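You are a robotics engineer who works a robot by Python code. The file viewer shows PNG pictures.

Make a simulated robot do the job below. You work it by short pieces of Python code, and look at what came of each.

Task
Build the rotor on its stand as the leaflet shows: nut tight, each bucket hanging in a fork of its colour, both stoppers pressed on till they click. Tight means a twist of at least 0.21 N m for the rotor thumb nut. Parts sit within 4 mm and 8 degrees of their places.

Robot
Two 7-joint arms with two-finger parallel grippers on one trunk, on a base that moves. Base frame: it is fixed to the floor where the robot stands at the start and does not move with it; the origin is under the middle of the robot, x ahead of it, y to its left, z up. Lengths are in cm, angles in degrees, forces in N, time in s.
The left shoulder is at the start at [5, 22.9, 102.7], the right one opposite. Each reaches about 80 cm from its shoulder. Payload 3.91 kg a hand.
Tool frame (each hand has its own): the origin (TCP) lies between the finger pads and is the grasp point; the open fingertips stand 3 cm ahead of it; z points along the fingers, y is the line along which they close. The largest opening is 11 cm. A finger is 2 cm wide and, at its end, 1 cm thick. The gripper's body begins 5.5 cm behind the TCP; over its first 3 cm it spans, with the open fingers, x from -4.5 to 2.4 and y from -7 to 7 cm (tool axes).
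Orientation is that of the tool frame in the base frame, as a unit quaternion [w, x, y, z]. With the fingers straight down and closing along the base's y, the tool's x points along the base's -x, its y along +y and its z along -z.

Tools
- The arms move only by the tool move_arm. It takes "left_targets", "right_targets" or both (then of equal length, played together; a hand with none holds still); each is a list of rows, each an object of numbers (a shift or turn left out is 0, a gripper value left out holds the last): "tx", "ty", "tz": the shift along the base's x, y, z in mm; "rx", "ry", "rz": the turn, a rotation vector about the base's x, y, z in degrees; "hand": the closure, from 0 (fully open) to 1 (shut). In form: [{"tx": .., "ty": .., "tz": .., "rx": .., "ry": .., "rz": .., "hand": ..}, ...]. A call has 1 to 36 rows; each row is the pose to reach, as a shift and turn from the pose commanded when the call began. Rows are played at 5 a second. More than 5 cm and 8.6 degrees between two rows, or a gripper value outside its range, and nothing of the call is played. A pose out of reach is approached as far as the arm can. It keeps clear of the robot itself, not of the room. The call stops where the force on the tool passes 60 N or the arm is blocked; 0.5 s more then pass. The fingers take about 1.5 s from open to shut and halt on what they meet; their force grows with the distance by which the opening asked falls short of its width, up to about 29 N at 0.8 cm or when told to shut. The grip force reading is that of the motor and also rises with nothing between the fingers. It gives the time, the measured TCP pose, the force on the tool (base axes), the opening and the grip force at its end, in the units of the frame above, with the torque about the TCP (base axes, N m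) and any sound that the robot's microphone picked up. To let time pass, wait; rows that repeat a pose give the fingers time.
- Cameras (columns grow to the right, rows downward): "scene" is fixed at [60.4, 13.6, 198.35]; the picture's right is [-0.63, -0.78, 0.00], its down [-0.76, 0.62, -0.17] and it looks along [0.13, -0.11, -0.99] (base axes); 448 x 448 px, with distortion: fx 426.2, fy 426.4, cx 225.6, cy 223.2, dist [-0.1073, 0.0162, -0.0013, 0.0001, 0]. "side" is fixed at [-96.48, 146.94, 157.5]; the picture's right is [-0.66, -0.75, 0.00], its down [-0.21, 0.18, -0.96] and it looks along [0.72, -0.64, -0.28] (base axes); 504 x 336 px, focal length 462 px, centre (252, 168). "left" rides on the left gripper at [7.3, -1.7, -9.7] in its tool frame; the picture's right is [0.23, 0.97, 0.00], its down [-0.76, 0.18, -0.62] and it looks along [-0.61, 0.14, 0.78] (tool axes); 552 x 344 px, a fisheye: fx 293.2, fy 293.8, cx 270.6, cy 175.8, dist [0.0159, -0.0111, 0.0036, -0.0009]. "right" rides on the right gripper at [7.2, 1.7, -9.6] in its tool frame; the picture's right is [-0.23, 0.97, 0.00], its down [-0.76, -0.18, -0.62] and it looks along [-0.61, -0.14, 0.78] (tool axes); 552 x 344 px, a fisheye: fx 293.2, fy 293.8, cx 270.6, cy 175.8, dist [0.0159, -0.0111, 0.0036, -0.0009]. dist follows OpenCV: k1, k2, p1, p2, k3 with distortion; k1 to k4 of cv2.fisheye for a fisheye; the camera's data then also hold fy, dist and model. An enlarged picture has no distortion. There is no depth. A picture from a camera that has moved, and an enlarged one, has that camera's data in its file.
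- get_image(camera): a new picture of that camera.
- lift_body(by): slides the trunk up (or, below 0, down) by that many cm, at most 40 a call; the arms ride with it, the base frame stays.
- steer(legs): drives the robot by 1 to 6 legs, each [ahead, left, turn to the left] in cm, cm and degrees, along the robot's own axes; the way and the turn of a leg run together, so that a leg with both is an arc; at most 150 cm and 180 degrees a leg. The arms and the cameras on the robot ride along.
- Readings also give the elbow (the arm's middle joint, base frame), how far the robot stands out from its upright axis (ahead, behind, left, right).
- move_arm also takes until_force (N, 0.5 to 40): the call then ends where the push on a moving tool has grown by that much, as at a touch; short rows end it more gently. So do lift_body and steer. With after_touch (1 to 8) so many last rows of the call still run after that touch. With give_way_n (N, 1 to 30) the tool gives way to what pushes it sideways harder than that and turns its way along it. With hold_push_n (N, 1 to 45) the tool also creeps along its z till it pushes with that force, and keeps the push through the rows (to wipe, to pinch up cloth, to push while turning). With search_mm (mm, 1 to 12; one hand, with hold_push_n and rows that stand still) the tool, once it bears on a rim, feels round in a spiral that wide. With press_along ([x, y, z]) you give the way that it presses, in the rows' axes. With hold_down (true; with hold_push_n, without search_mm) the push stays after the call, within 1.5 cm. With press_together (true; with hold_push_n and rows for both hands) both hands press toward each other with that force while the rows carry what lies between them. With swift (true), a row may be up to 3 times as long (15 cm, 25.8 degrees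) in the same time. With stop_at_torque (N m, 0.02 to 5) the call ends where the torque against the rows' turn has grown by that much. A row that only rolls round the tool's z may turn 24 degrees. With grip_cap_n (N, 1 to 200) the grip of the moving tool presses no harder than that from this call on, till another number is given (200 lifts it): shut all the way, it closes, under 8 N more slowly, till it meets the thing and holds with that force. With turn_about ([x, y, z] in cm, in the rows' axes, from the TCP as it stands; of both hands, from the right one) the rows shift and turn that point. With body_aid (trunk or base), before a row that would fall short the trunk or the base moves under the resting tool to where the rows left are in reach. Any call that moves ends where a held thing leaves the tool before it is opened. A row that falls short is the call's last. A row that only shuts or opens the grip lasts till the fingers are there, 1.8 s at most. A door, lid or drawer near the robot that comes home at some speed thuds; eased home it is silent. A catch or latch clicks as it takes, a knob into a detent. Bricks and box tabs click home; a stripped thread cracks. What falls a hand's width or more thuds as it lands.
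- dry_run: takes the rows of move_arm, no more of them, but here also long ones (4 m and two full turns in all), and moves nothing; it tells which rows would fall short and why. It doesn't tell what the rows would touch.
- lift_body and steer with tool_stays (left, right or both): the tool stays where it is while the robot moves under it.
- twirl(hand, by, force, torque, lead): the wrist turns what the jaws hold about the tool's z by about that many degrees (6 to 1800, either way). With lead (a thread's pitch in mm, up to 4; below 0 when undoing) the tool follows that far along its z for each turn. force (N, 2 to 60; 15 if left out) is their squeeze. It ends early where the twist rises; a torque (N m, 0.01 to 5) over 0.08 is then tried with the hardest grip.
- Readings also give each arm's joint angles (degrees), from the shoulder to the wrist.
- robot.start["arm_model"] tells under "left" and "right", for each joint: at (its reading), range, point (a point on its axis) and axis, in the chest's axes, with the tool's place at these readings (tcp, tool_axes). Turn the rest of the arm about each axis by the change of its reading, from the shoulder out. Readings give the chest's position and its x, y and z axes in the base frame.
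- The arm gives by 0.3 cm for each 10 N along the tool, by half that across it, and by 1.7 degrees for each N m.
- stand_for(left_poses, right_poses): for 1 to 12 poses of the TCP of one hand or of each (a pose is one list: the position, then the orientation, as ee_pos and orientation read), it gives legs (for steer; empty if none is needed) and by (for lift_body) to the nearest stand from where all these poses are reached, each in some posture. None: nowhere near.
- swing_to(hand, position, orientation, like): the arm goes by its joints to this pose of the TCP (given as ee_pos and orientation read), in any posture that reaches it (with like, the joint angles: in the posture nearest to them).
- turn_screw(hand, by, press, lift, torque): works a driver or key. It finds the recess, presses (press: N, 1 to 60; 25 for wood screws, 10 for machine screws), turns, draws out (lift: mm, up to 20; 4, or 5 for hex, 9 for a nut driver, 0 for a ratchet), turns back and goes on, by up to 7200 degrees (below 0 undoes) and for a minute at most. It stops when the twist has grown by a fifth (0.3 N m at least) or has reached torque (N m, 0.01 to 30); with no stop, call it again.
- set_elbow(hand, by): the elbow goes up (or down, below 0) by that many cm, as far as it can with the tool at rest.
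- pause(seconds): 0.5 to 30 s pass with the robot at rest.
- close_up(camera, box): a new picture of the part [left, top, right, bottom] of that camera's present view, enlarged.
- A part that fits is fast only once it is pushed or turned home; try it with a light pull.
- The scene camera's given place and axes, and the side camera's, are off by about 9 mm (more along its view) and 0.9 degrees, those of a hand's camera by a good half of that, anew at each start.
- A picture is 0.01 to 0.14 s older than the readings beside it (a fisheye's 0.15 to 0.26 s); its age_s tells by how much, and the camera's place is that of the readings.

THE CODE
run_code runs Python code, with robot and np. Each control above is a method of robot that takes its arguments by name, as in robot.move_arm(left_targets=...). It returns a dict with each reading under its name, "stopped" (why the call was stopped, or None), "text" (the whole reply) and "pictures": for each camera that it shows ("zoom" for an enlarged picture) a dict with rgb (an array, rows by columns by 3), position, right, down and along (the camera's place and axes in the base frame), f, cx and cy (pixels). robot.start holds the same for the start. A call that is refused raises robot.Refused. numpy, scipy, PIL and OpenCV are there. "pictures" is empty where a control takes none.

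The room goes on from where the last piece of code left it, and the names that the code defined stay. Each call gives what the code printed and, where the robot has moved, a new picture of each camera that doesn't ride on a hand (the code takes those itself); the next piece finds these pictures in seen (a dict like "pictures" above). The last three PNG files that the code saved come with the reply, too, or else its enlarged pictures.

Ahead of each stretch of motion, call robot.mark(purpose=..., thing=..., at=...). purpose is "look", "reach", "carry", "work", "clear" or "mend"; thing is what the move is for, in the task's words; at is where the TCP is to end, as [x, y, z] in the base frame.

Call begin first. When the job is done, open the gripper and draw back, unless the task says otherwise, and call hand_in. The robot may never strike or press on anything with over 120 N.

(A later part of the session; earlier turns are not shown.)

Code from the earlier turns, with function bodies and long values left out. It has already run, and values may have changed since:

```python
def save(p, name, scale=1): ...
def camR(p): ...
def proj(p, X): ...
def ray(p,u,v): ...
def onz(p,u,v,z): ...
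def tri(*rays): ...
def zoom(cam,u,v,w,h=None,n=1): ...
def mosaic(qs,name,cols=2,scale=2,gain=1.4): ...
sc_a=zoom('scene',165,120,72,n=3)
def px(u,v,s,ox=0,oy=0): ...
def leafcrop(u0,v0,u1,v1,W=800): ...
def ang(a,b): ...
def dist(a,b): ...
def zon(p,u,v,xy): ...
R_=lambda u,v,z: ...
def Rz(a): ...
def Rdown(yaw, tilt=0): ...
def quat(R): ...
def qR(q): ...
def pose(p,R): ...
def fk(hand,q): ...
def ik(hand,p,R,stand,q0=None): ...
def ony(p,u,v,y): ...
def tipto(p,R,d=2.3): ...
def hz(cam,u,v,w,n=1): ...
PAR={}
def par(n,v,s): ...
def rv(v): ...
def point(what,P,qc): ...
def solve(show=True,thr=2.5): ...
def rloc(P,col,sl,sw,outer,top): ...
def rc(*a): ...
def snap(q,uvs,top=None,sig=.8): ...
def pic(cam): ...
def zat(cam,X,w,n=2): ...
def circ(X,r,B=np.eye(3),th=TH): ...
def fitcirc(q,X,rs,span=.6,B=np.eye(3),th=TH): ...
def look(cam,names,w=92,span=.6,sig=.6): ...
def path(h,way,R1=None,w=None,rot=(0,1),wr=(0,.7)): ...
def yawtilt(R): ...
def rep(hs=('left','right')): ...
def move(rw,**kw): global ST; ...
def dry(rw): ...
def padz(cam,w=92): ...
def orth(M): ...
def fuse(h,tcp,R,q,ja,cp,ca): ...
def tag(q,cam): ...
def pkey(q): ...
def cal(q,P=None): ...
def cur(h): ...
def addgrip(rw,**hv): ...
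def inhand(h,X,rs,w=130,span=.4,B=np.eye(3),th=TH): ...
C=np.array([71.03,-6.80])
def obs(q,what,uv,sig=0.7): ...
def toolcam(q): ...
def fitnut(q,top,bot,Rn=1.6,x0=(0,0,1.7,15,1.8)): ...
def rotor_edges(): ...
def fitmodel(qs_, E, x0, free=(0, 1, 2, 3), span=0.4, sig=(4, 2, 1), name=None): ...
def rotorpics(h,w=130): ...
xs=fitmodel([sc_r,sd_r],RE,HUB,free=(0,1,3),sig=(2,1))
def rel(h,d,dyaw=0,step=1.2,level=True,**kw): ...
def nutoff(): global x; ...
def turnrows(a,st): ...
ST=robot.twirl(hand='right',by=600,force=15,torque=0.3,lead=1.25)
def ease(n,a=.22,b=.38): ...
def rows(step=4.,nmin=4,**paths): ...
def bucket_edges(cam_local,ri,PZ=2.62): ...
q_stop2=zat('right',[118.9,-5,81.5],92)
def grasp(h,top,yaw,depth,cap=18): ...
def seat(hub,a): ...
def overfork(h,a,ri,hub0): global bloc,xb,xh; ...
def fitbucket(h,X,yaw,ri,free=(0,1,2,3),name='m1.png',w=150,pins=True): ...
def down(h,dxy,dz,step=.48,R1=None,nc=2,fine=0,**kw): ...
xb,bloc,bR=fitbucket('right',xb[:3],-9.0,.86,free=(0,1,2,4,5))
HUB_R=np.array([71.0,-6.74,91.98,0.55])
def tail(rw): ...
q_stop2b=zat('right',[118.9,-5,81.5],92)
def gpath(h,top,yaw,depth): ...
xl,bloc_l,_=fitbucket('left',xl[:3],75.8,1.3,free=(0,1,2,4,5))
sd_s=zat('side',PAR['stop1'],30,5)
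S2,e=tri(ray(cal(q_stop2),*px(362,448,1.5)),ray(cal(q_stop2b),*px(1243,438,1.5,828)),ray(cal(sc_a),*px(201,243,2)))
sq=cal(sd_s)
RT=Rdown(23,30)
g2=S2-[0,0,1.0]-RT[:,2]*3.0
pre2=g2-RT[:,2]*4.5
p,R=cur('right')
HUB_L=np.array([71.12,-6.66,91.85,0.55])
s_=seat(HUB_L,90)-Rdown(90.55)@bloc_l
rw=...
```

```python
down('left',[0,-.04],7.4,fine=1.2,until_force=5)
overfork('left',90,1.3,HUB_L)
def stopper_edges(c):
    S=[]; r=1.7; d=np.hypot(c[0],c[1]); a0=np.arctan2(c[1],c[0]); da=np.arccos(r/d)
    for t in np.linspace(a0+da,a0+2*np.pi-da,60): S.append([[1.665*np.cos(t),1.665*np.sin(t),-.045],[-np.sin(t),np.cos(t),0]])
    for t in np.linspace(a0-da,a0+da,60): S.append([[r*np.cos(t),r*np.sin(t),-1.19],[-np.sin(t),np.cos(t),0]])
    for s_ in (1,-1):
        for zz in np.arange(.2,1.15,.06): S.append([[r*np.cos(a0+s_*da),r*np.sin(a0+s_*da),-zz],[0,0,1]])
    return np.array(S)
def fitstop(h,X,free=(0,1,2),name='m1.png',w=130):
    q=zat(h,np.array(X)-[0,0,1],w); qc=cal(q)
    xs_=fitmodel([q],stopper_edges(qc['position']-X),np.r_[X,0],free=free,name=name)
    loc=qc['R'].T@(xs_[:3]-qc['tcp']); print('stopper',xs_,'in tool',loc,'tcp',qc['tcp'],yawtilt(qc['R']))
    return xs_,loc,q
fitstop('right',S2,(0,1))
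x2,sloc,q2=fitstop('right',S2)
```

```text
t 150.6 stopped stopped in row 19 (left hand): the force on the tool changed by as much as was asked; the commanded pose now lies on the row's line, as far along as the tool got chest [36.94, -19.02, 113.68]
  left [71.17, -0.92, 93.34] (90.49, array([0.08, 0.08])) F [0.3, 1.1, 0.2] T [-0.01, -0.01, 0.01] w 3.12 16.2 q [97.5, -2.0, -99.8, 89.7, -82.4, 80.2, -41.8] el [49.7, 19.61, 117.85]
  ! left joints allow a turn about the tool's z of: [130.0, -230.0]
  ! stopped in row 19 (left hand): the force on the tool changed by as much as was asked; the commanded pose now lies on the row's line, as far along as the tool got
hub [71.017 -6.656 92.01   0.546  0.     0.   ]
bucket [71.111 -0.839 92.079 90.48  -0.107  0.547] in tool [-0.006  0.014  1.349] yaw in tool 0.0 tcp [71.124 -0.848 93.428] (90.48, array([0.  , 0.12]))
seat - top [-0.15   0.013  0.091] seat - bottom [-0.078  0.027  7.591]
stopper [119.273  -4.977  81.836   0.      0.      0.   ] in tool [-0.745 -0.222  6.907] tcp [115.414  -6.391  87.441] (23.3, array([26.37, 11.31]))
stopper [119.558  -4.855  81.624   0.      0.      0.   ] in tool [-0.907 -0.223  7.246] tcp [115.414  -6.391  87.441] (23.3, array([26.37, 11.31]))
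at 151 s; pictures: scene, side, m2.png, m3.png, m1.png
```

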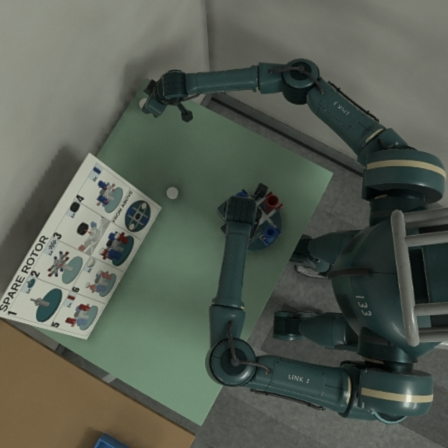

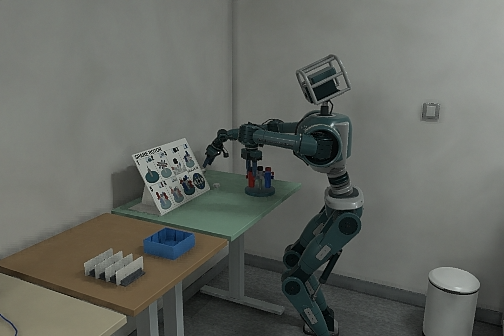

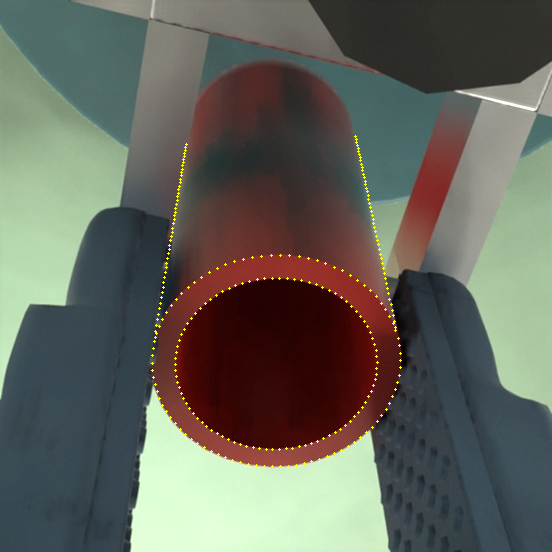

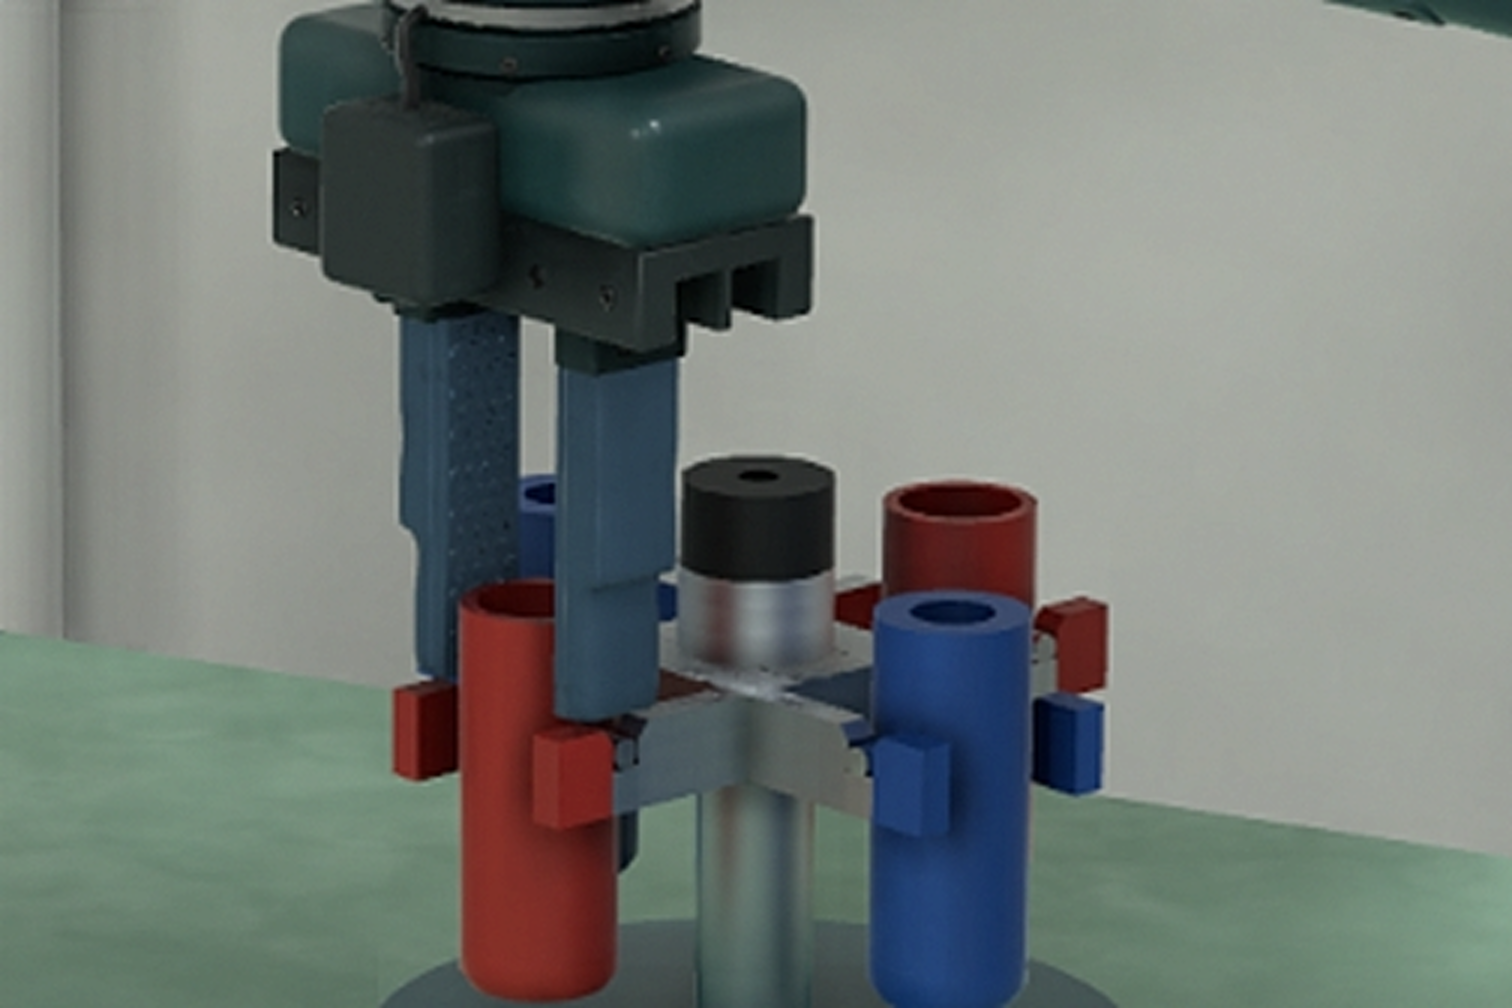

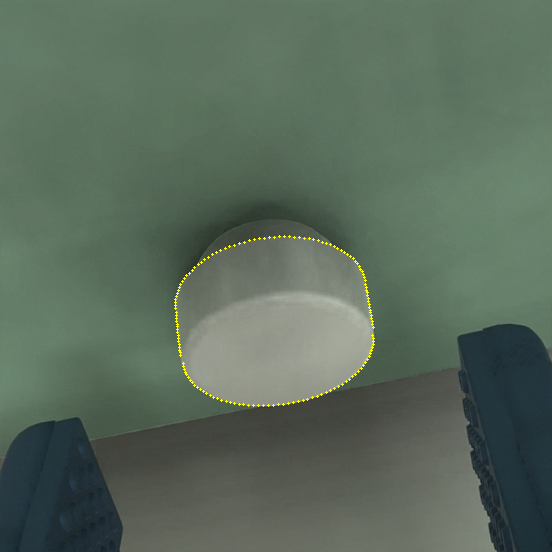

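```python
SR=1.7; SH=1.19
def stopper_edges(c):
    S=[]; r=SR; d=np.hypot(c[0],c[1]); a0=np.arctan2(c[1],c[0]); da=np.arccos(r/d)
    for t in np.linspace(a0+da,a0+2*np.pi-da,60): S.append([[(r-.035)*np.cos(t),(r-.035)*np.sin(t),-.045],[-np.sin(t),np.cos(t),0]])
    for t in np.linspace(a0-da,a0+da,60): S.append([[r*np.cos(t),r*np.sin(t),-SH],[-np.sin(t),np.cos(t),0]])
    for s_ in (1,-1):
        for zz in np.arange(.2,1.1,.06): S.append([[r*np.cos(a0+s_*da),r*np.sin(a0+s_*da),-zz],[0,0,1]])
    return np.array(S)
for SR in (1.65,1.68,1.7):
    SH=1.19*SR/1.7; rs_=[]
    for q,x0 in ((q2,[119.3,-4.97,81.8]),(q_stop2b,S2),(q_stop2,S2),(sc_a,S2)):
        o=cal(q)['position']; xx=fitmodel([q],stopper_edges(o-S2),np.r_[x0,0],free=(0,1,2) if q is not sc_a else (0,1)); print(SR,xx[:3]); rs_.append((o,(xx[:3]-o)/dist(xx[:3],o)))
    print('tri',tri(*rs_),tri(*rs_[:2]))
```

```text
1.65 [119.079  -4.996  81.951]
1.65 [118.998  -4.927  81.892]
1.65 [118.979  -5.035  81.788]
1.65 [118.962  -4.924  81.836]
tri (array([118.909,  -4.965,  81.972]), [0.10228592215588479, 0.042841081545369135, 0.08967995613895163, 0.06247984900132198]) (array([118.978,  -4.972,  81.976]), [0.05883385214110312, 0.058833852141105265])
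1.68 [119.367  -4.911  81.754]
1.68 [119.325  -4.926  81.487]
1.68 [119.394  -5.145  81.379]
1.68 [118.971  -4.928  81.836]
tri (array([118.915,  -4.966,  81.967]), [0.10014456937343202, 0.0425193304631378, 0.0914249929431129, 0.05802395819725672]) (array([118.976,  -4.972,  81.977]), [0.05889542565090838, 0.058895425650925405])
1.7 [119.557  -4.856  81.625]
1.7 [119.545  -4.925  81.215]
1.7 [119.669  -5.219  81.107]
1.7 [118.975  -4.933  81.836]
tri (array([118.916,  -4.968,  81.967]), [0.09868276192686622, 0.04306843965492556, 0.09204242628468269, 0.05402331564784715]) (array([118.975,  -4.972,  81.978]), [0.05875109050194613, 0.05875109050196405])
at 151 s; pictures: none, as the robot has not moved
```

```python
SR=1.647; SH=1.16
S2=np.array([119.04,-4.99,81.95])
g2=S2+Rz(23)@[.2,0,-.92]-RT[:,2]*3.0
robot.mark(purpose='reach',thing='far stopper',at=[float(a) for a in g2])
p,R=cur('right'); pl,_=cur('left')
rw=rows(right=path('right',[g2-RT[:,2]*2.5,g2],RT,rot=(0,.6)),left=path('left',[pl+[0,0,7],[66,8,103],[54,24,108]],Rdown(60),rot=(.2,1)))
rw['left_targets']=[dict(hand=1-5/11)]+rw['left_targets']; rw['right_targets']=[dict(tx=0.)]+rw['right_targets']
if 'every row' in dry(rw):
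    move(rw)
    x2,sloc,q2=fitstop('right',S2,name='m2.png'); print('want',RT.T@(S2-g2))
    sc=zat('scene',np.r_[C,90],72,3); sd=zat('side',np.r_[C,90],60,3)
    mosaic([sc],'m1.png',1,2,1.5); mosaic([sd],'m3.png',1,3,1.5)
```

```text
every row is in reach
t 154.3 stopped None chest [36.89, -19.13, 113.79]
  right [117.81, -5.45, 83.63] (22.97, array([26.37, 11.33])) F [0.0, -0.1, 0.0] T [0.0, -0.01, 0.0] w 5.08 0.1 q [73.7, 35.0, -82.4, 34.3, -108.2, 50.0, -155.6] el [85.82, -26.93, 106.22]
  left [53.79, 23.87, 107.99] (60.0, array([-0.1 , -0.06])) F [0.3, -0.2, 0.1] T [0.01, -0.02, -0.01] w 5.04 0.0 q [108.4, 48.8, -88.1, 108.0, -73.2, 101.1, -101.5] el [25.22, 31.21, 120.69]
  ! left joints allow a turn about the tool's z of: [70.0, -280.0]
  ! right joints allow a turn about the tool's z of: [330.0, -10.0]
stopper [119.066  -5.022  81.942   0.      0.      0.   ] in tool [-0.292 -0.11   2.097] tcp [117.823  -5.429  83.611] (22.87, array([26.41, 11.19]))
want [-0.287  0.     2.103]
at 154 s; pictures: scene, side, m2.png, m1.png, m3.png
```

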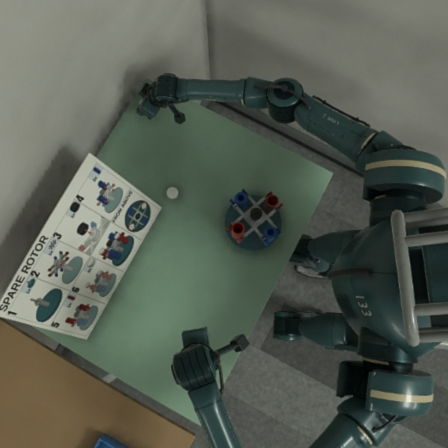

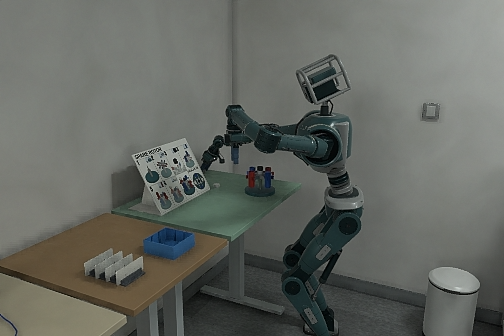

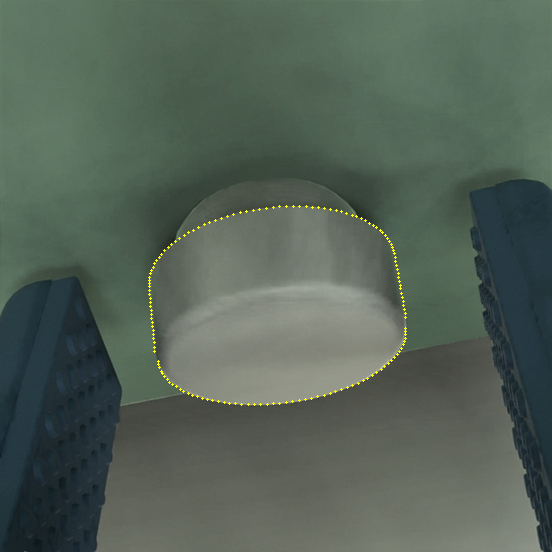

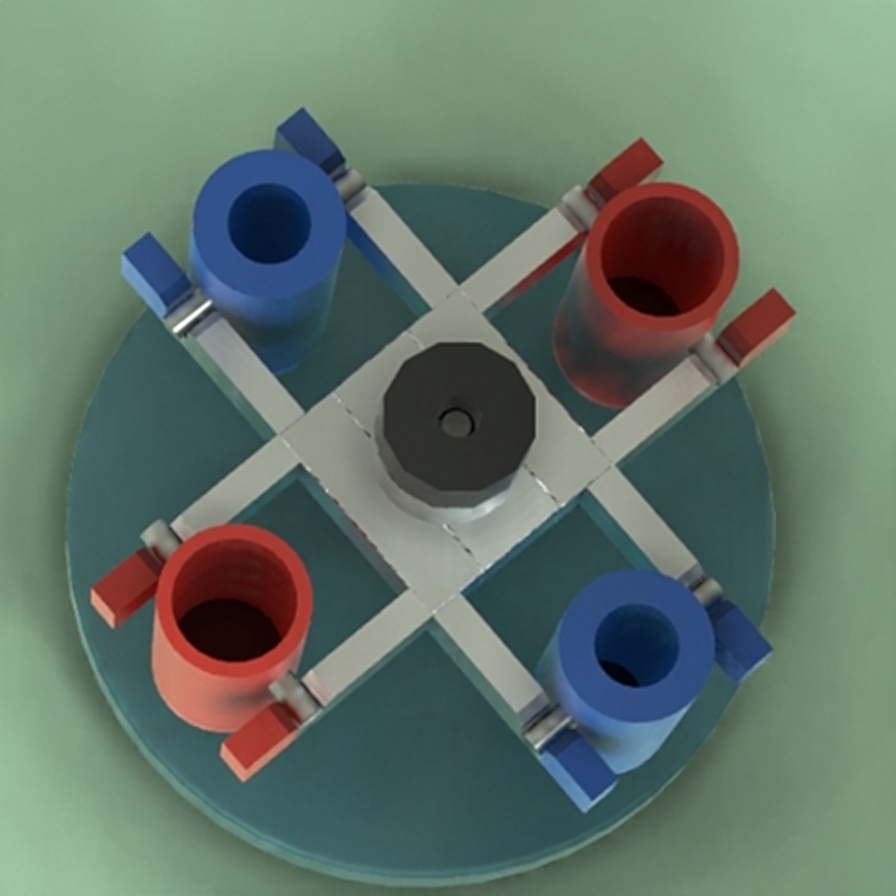

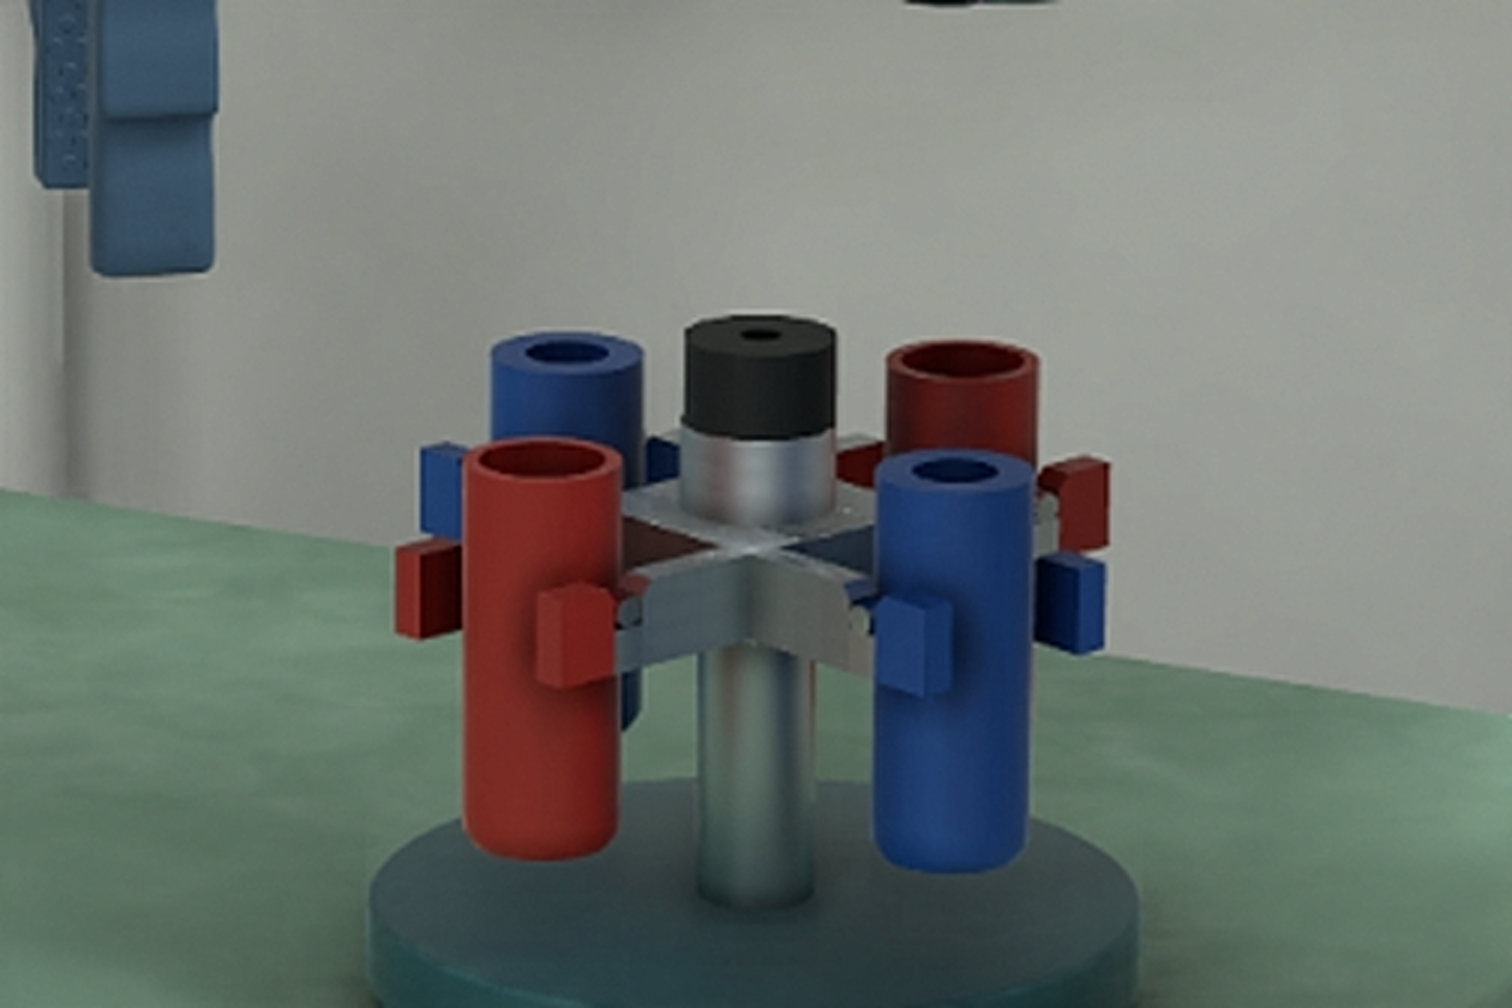

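```python
sc4=sc
for a in (90,-90):
    uv,c,v,_=fitcirc(sc4,seat(xs,a),[1.3,1.6],.3); print(a,c-xs[:3],v); globals()['REDOFF%d'%(a%360)]=c-xs[:3]
d_=RT[:,1]*-.1*10
move({'right_targets':[dict(tx=float(d_[0]),ty=float(d_[1]),hand=.6),dict(tx=float(d_[0]),ty=float(d_[1]),hand=1.)]},grip_cap_n=18)
x2,sloc,q2=fitstop('right',S2,(0,1,2,4,5),name='m2.png')
x2,sloc,q2=fitstop('right',S2,name='m2.png')
p,R=cur('right'); sax=R.T@[0,0,1]
if 3.1<ST['right_grip_width']<3.4 and abs(sloc[0]+.29)<.2:
    RP=Rz(0.5-yawtilt(R)[0])@R
    BT=HUB_R[:3]+REDOFF90; t=BT+[0,0,4.0]-RP@sloc
    robot.mark(purpose='carry',thing='stopper',at=[float(a) for a in t-[0,0,2.8]])
    rw=tail(rows(step=3.6,right=path('right',[p+[-1.5,-.6,6],[103,-4,100],t+[3,0,3.2],t+[0,0,2.4],t],RP,rot=(.1,.8))))
    if 'every row' in dry(rw):
        move(rw)
        r7=pic('right'); qq=zat('right',BT+[0,0,1.5],130); sd=zat('side',BT+[0,0,1],42,3)
        mosaic([r7],'m1.png',1,2,1.4); mosaic([qq],'m2.png',1,2,1.5); mosaic([sd],'m3.png',1,3,1.5)
```

```text
90 [0.115 5.781 0.16 ] [ 0.17  -0.049  0.994]
-90 [ 0.065 -5.759  0.16 ] [0.01  0.071 0.992]
t 155.8 stopped None chest [36.9, -19.11, 113.78]
  right [117.97, -5.66, 83.67] (22.97, array([26.37, 11.33])) F [-0.6, 0.0, 0.8] T [0.0, -0.03, -0.03] w 3.16 16.6 q [73.6, 35.2, -82.3, 34.3, -108.1, 49.9, -155.9] el [85.91, -27.11, 106.81]
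  ! right joints allow a turn about the tool's z of: [330.0, -10.0]
stopper [119.538  -5.083  81.724   0.      1.149  -2.447] in tool [-0.526 -0.1    2.45 ] tcp [117.951  -5.649  83.582] (22.95, array([26.4 , 11.23]))
stopper [119.144  -5.136  81.955   0.      0.      0.   ] in tool [-0.31   0.005  2.058] tcp [117.951  -5.649  83.582] (22.95, array([26.4 , 11.23]))
every row is in reach
t 160.7 stopped None chest [36.9, -19.11, 113.74]
  right [69.66, -1.0, 97.74] (0.83, array([28.76,  0.43])) F [-0.2, 0.1, 0.2] T [-0.01, 0.01, 0.0] w 3.16 16.5 q [108.6, 18.5, -105.2, 124.8, -97.4, 97.7, -34.2] el [82.43, -19.25, 122.7]
  ! right joints allow a turn about the tool's z of: [210.0, -130.0]
at 161 s; pictures: scene, side, m1.png, m2.png, m3.png
```

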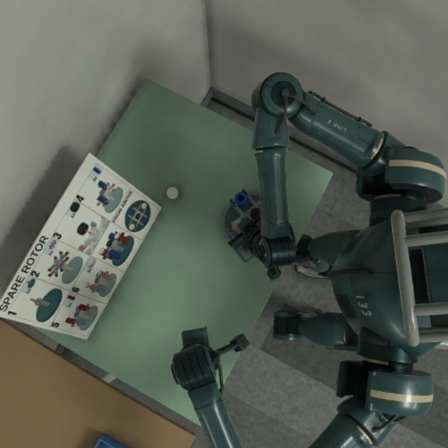

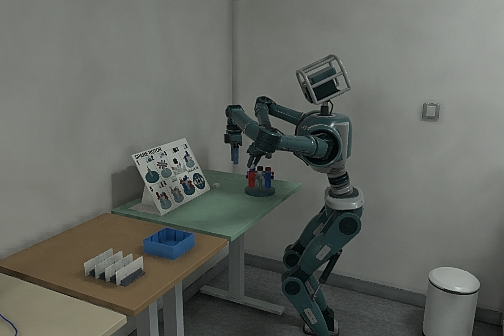

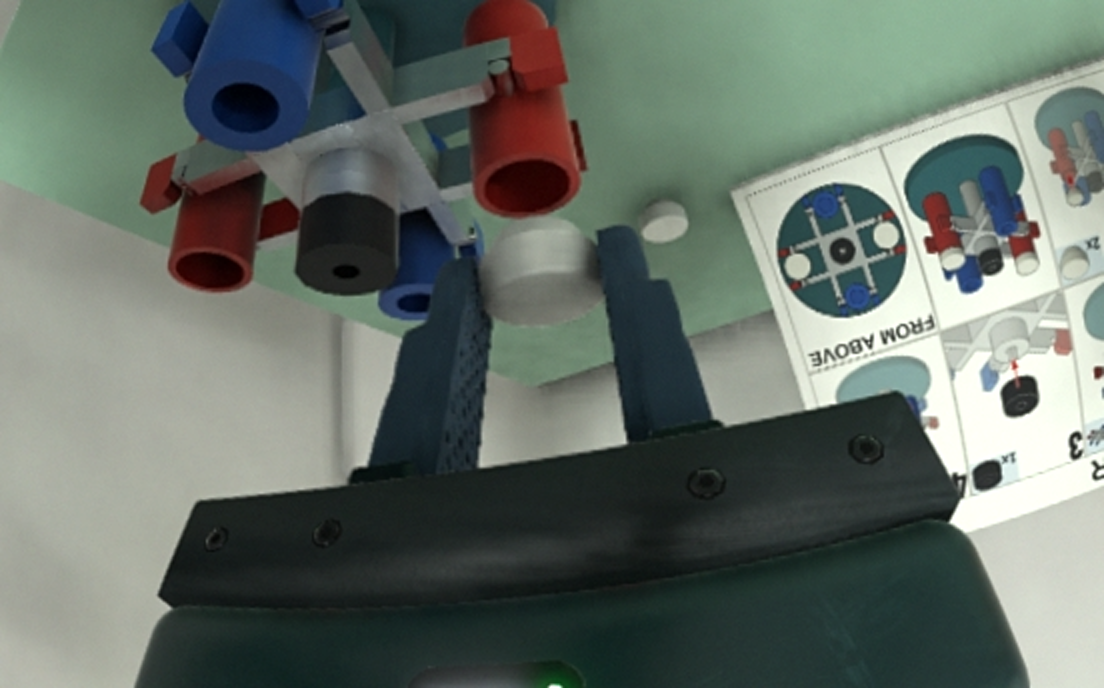

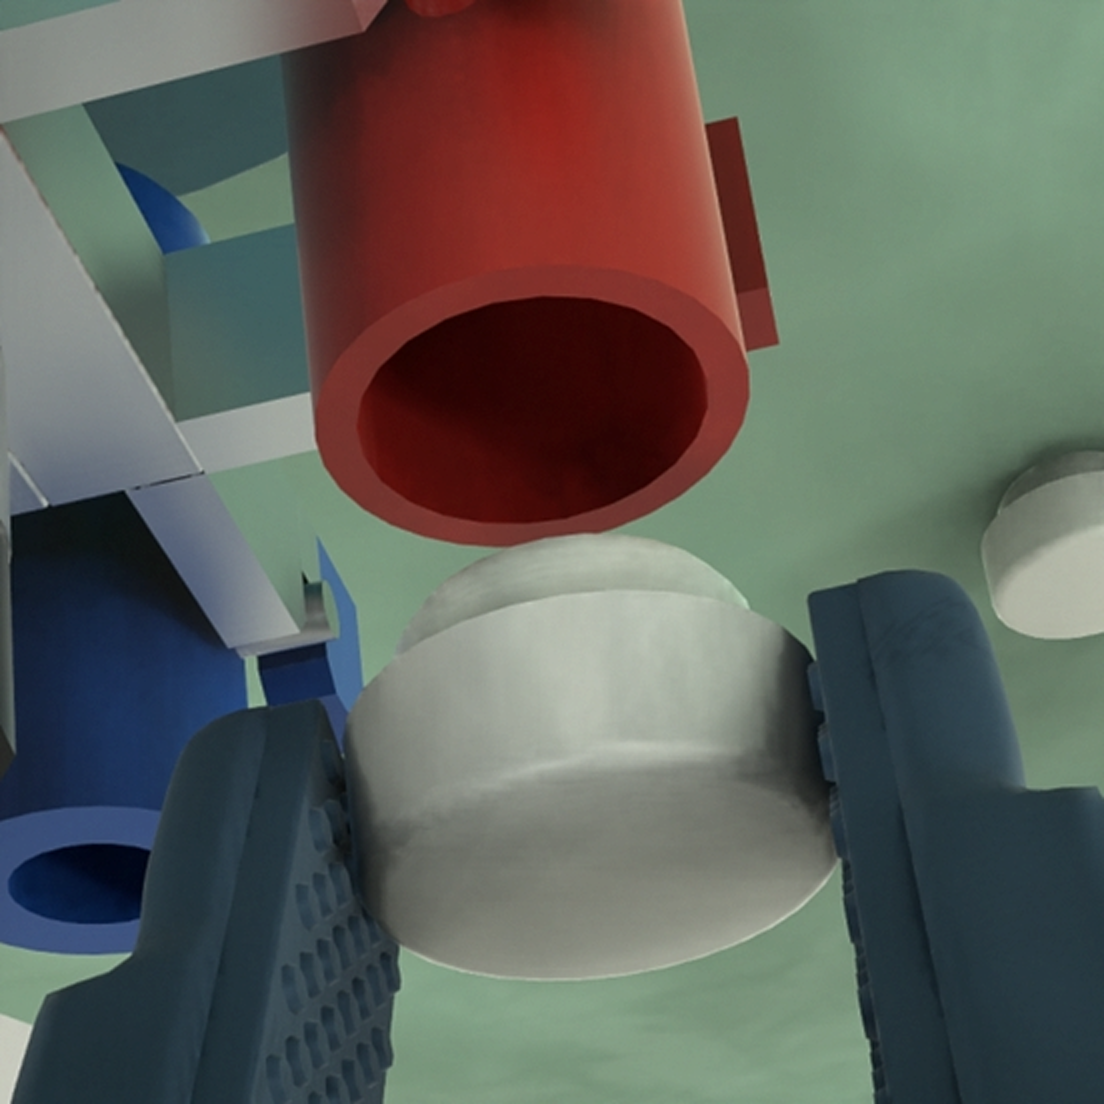

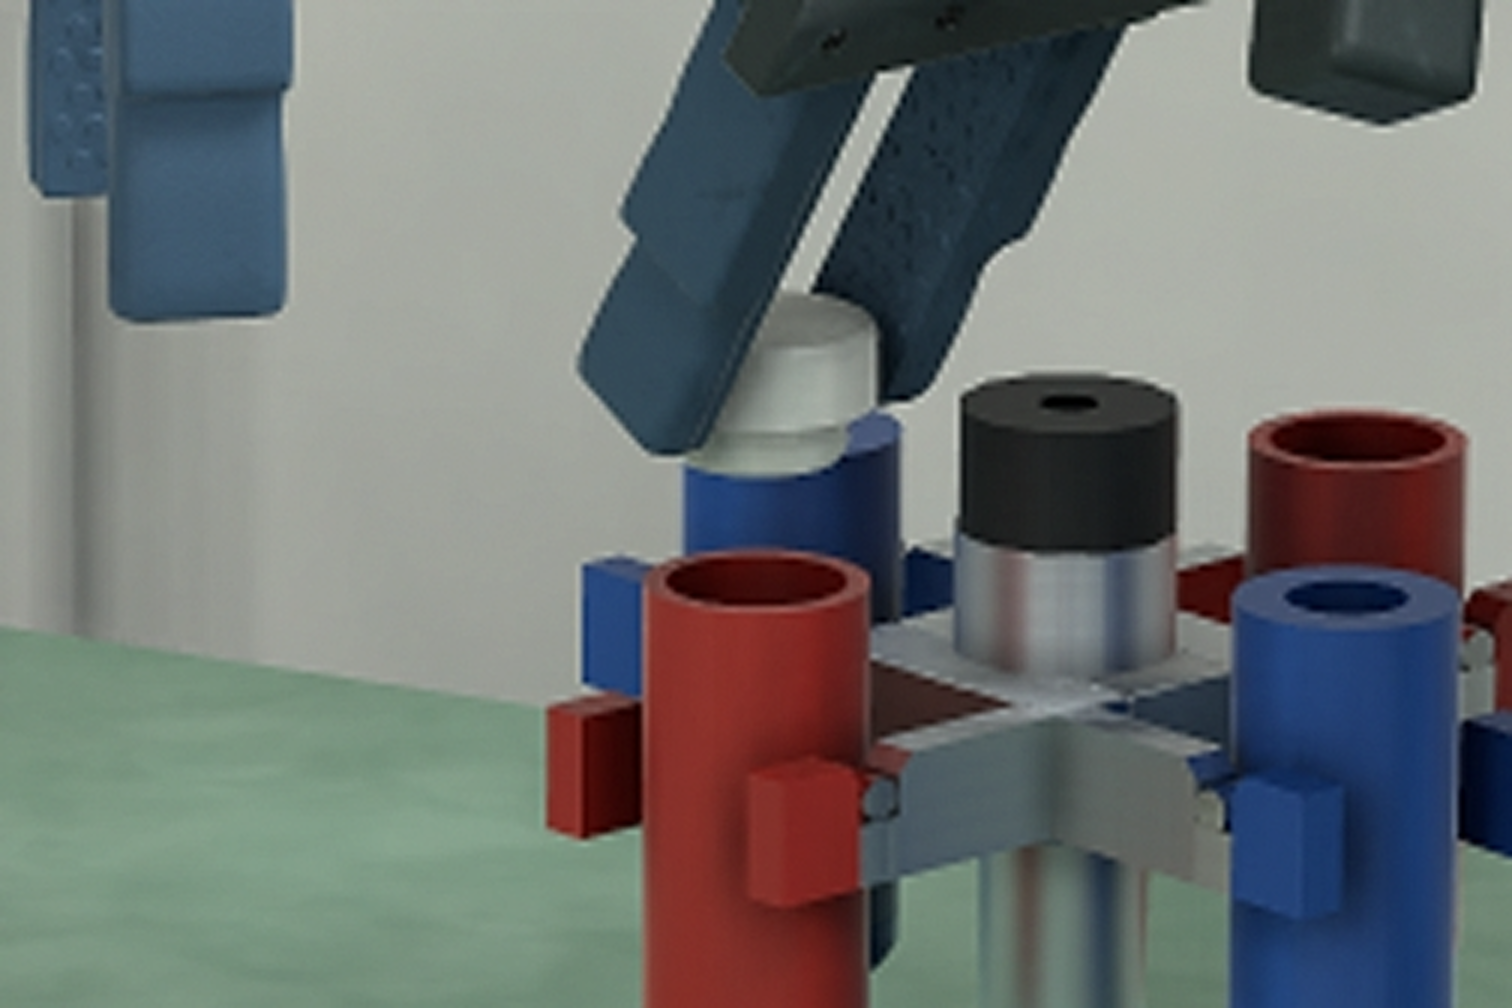

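```python
def overbucket(BT):
    global xb,x2
    p,R=cur('right')
    xb,_,_=fitbucket('right',BT,90,1.3,free=(0,1,2),name='m1.png',w=130)
    x2,sl,_=fitstop('right',p+R@sloc,name='m2.png')
    print('bucket - stopper',xb[:3]-x2[:3],'by grip',xb[:3]-(p+R@sloc),'lean',np.degrees((R@sax)[:2]))
overbucket(BT)
sq=cal(sd); rt=np.array([-.66,-.751,0])
print('side offset along right',(zon(sq,*px(878,370,3),BT)-zon(sq,*px(869,600,3),BT))@rt-.05)
```

```text
bucket [71.227 -0.971 92.085 90.     0.     0.   ] in tool [ 1.464 -0.106  5.66 ] yaw in tool 89.14 tcp [69.648 -0.888 97.715] (0.86, array([28.78,  0.43]))
stopper [70.886 -0.872 96.12   0.     0.     0.   ] in tool [-0.27  -0.002  2.001] tcp [69.648 -0.888 97.715] (0.86, array([28.78,  0.43]))
bucket - stopper [ 0.34  -0.099 -4.035] by grip [ 0.277 -0.107 -4.006] lean [-0.109  0.051]
side offset along right 0.03717859280399097
at 161 s; pictures: m1.png, m2.png
```

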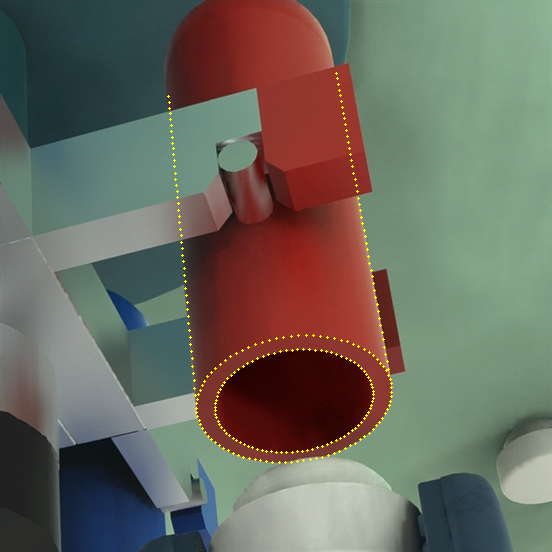

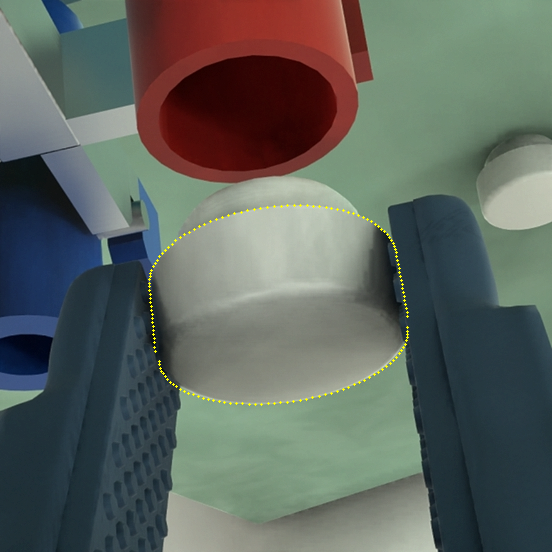

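```python
down('right',[.19,-.09],3.1,fine=1.6,until_force=4)
overbucket(BT)
sd=zat('side',BT+[0,0,1],42,3); mosaic([sd],'m3.png',1,3,1.5)
```

```text
t 163.0 stopped stopped in row 9 (right hand): the force on the tool changed by as much as was asked; the commanded pose now lies on the row's line, as far along as the tool got chest [36.96, -19.21, 113.61]
  right [70.01, -1.12, 95.87] (0.83, array([28.76,  0.43])) F [-0.3, -1.2, 0.0] T [-0.01, 0.01, -0.01] w 3.16 16.5 q [106.6, 18.7, -107.4, 125.1, -100.5, 96.5, -33.4] el [83.05, -19.11, 121.58]
  ! right joints allow a turn about the tool's z of: [210.0, -140.0]
  ! stopped in row 9 (right hand): the force on the tool changed by as much as was asked; the commanded pose now lies on the row's line, as far along as the tool got
bucket [71.189 -1.042 92.171 90.     0.     0.   ] in tool [0.841 0.046 3.73 ] yaw in tool 89.18 tcp [70.041 -1.106 95.817] (0.82, array([28.81,  0.43]))
stopper [71.306 -1.118 94.158  0.     0.     0.   ] in tool [-0.259 -0.031  2.071] tcp [70.041 -1.106 95.817] (0.82, array([28.81,  0.43]))
bucket - stopper [-0.118  0.076 -1.987] by grip [-0.155  0.039 -2.023] lean [-0.143  0.027]
at 163 s; pictures: scene, side, m1.png, m2.png, m3.png
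```

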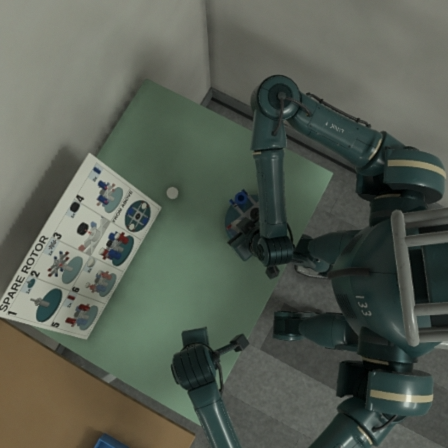

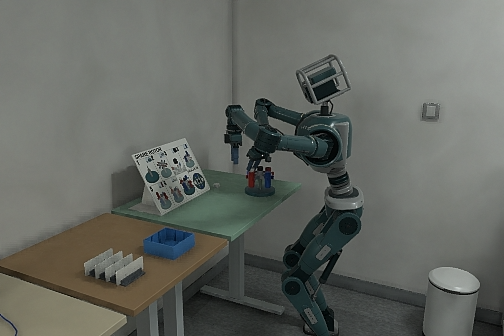

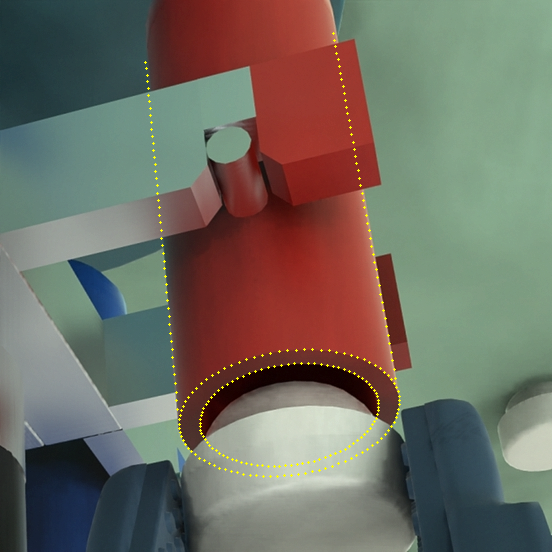

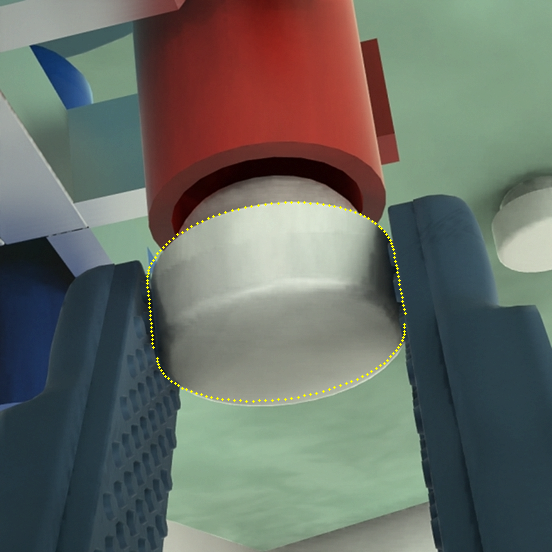

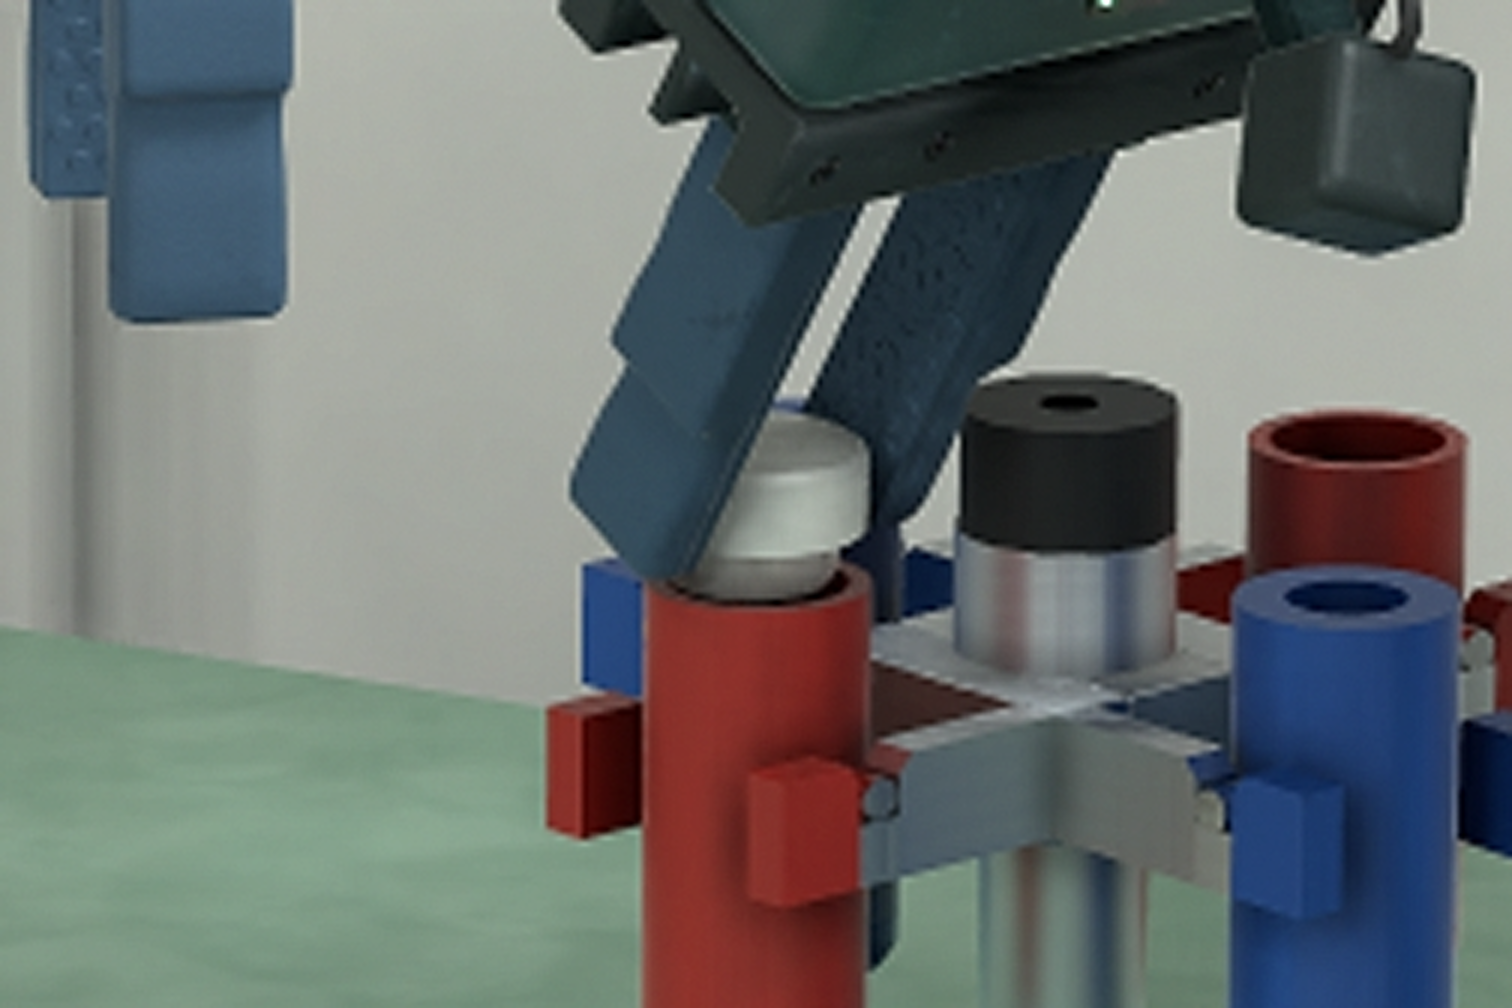

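```python
rs=[dict(tx=-1.7,ty=.5,tz=.3),dict(tx=-1.7,ty=.5,tz=0.)]+[dict(tx=-1.7,ty=.5,tz=-1.5*i) for i in range(1,9)]
move({'right_targets':rs},until_force=4)
overbucket(BT)
sd=zat('side',BT+[0,0,1],42,3); mosaic([sd],'m3.png',1,3,1.5)
```

```text
t 165.3 stopped stopped in row 9 (right hand): the force on the tool changed by as much as was asked; the commanded pose now lies on the row's line, as far along as the tool got chest [36.96, -19.21, 113.61]
  right [69.63, -0.95, 95.14] (0.83, array([28.76,  0.43])) F [0.0, -0.2, 0.1] T [0.0, 0.0, 0.01] w 3.16 16.8 q [105.7, 17.9, -108.1, 124.9, -101.4, 96.2, -32.5] el [82.67, -18.38, 121.52]
  ! right joints allow a turn about the tool's z of: [210.0, -140.0]
  ! heard: snap
  ! stopped in row 9 (right hand): the force on the tool changed by as much as was asked; the commanded pose now lies on the row's line, as far along as the tool got
bucket [71.105 -1.001 91.977 90.     0.     0.   ] in tool [ 0.382 -0.014  3.346] yaw in tool 89.14 tcp [69.755 -1.006 95.062] (0.86, array([28.77,  0.41]))
stopper [70.993 -0.99  93.468  0.     0.     0.   ] in tool [-0.27  -0.002  2.001] tcp [69.755 -1.006 95.062] (0.86, array([28.77,  0.41]))
bucket - stopper [ 0.112 -0.01  -1.491] by grip [ 0.049 -0.019 -1.461] lean [-0.106  0.077]
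at 165 s; pictures: scene, side, m1.png, m2.png, m3.png
```

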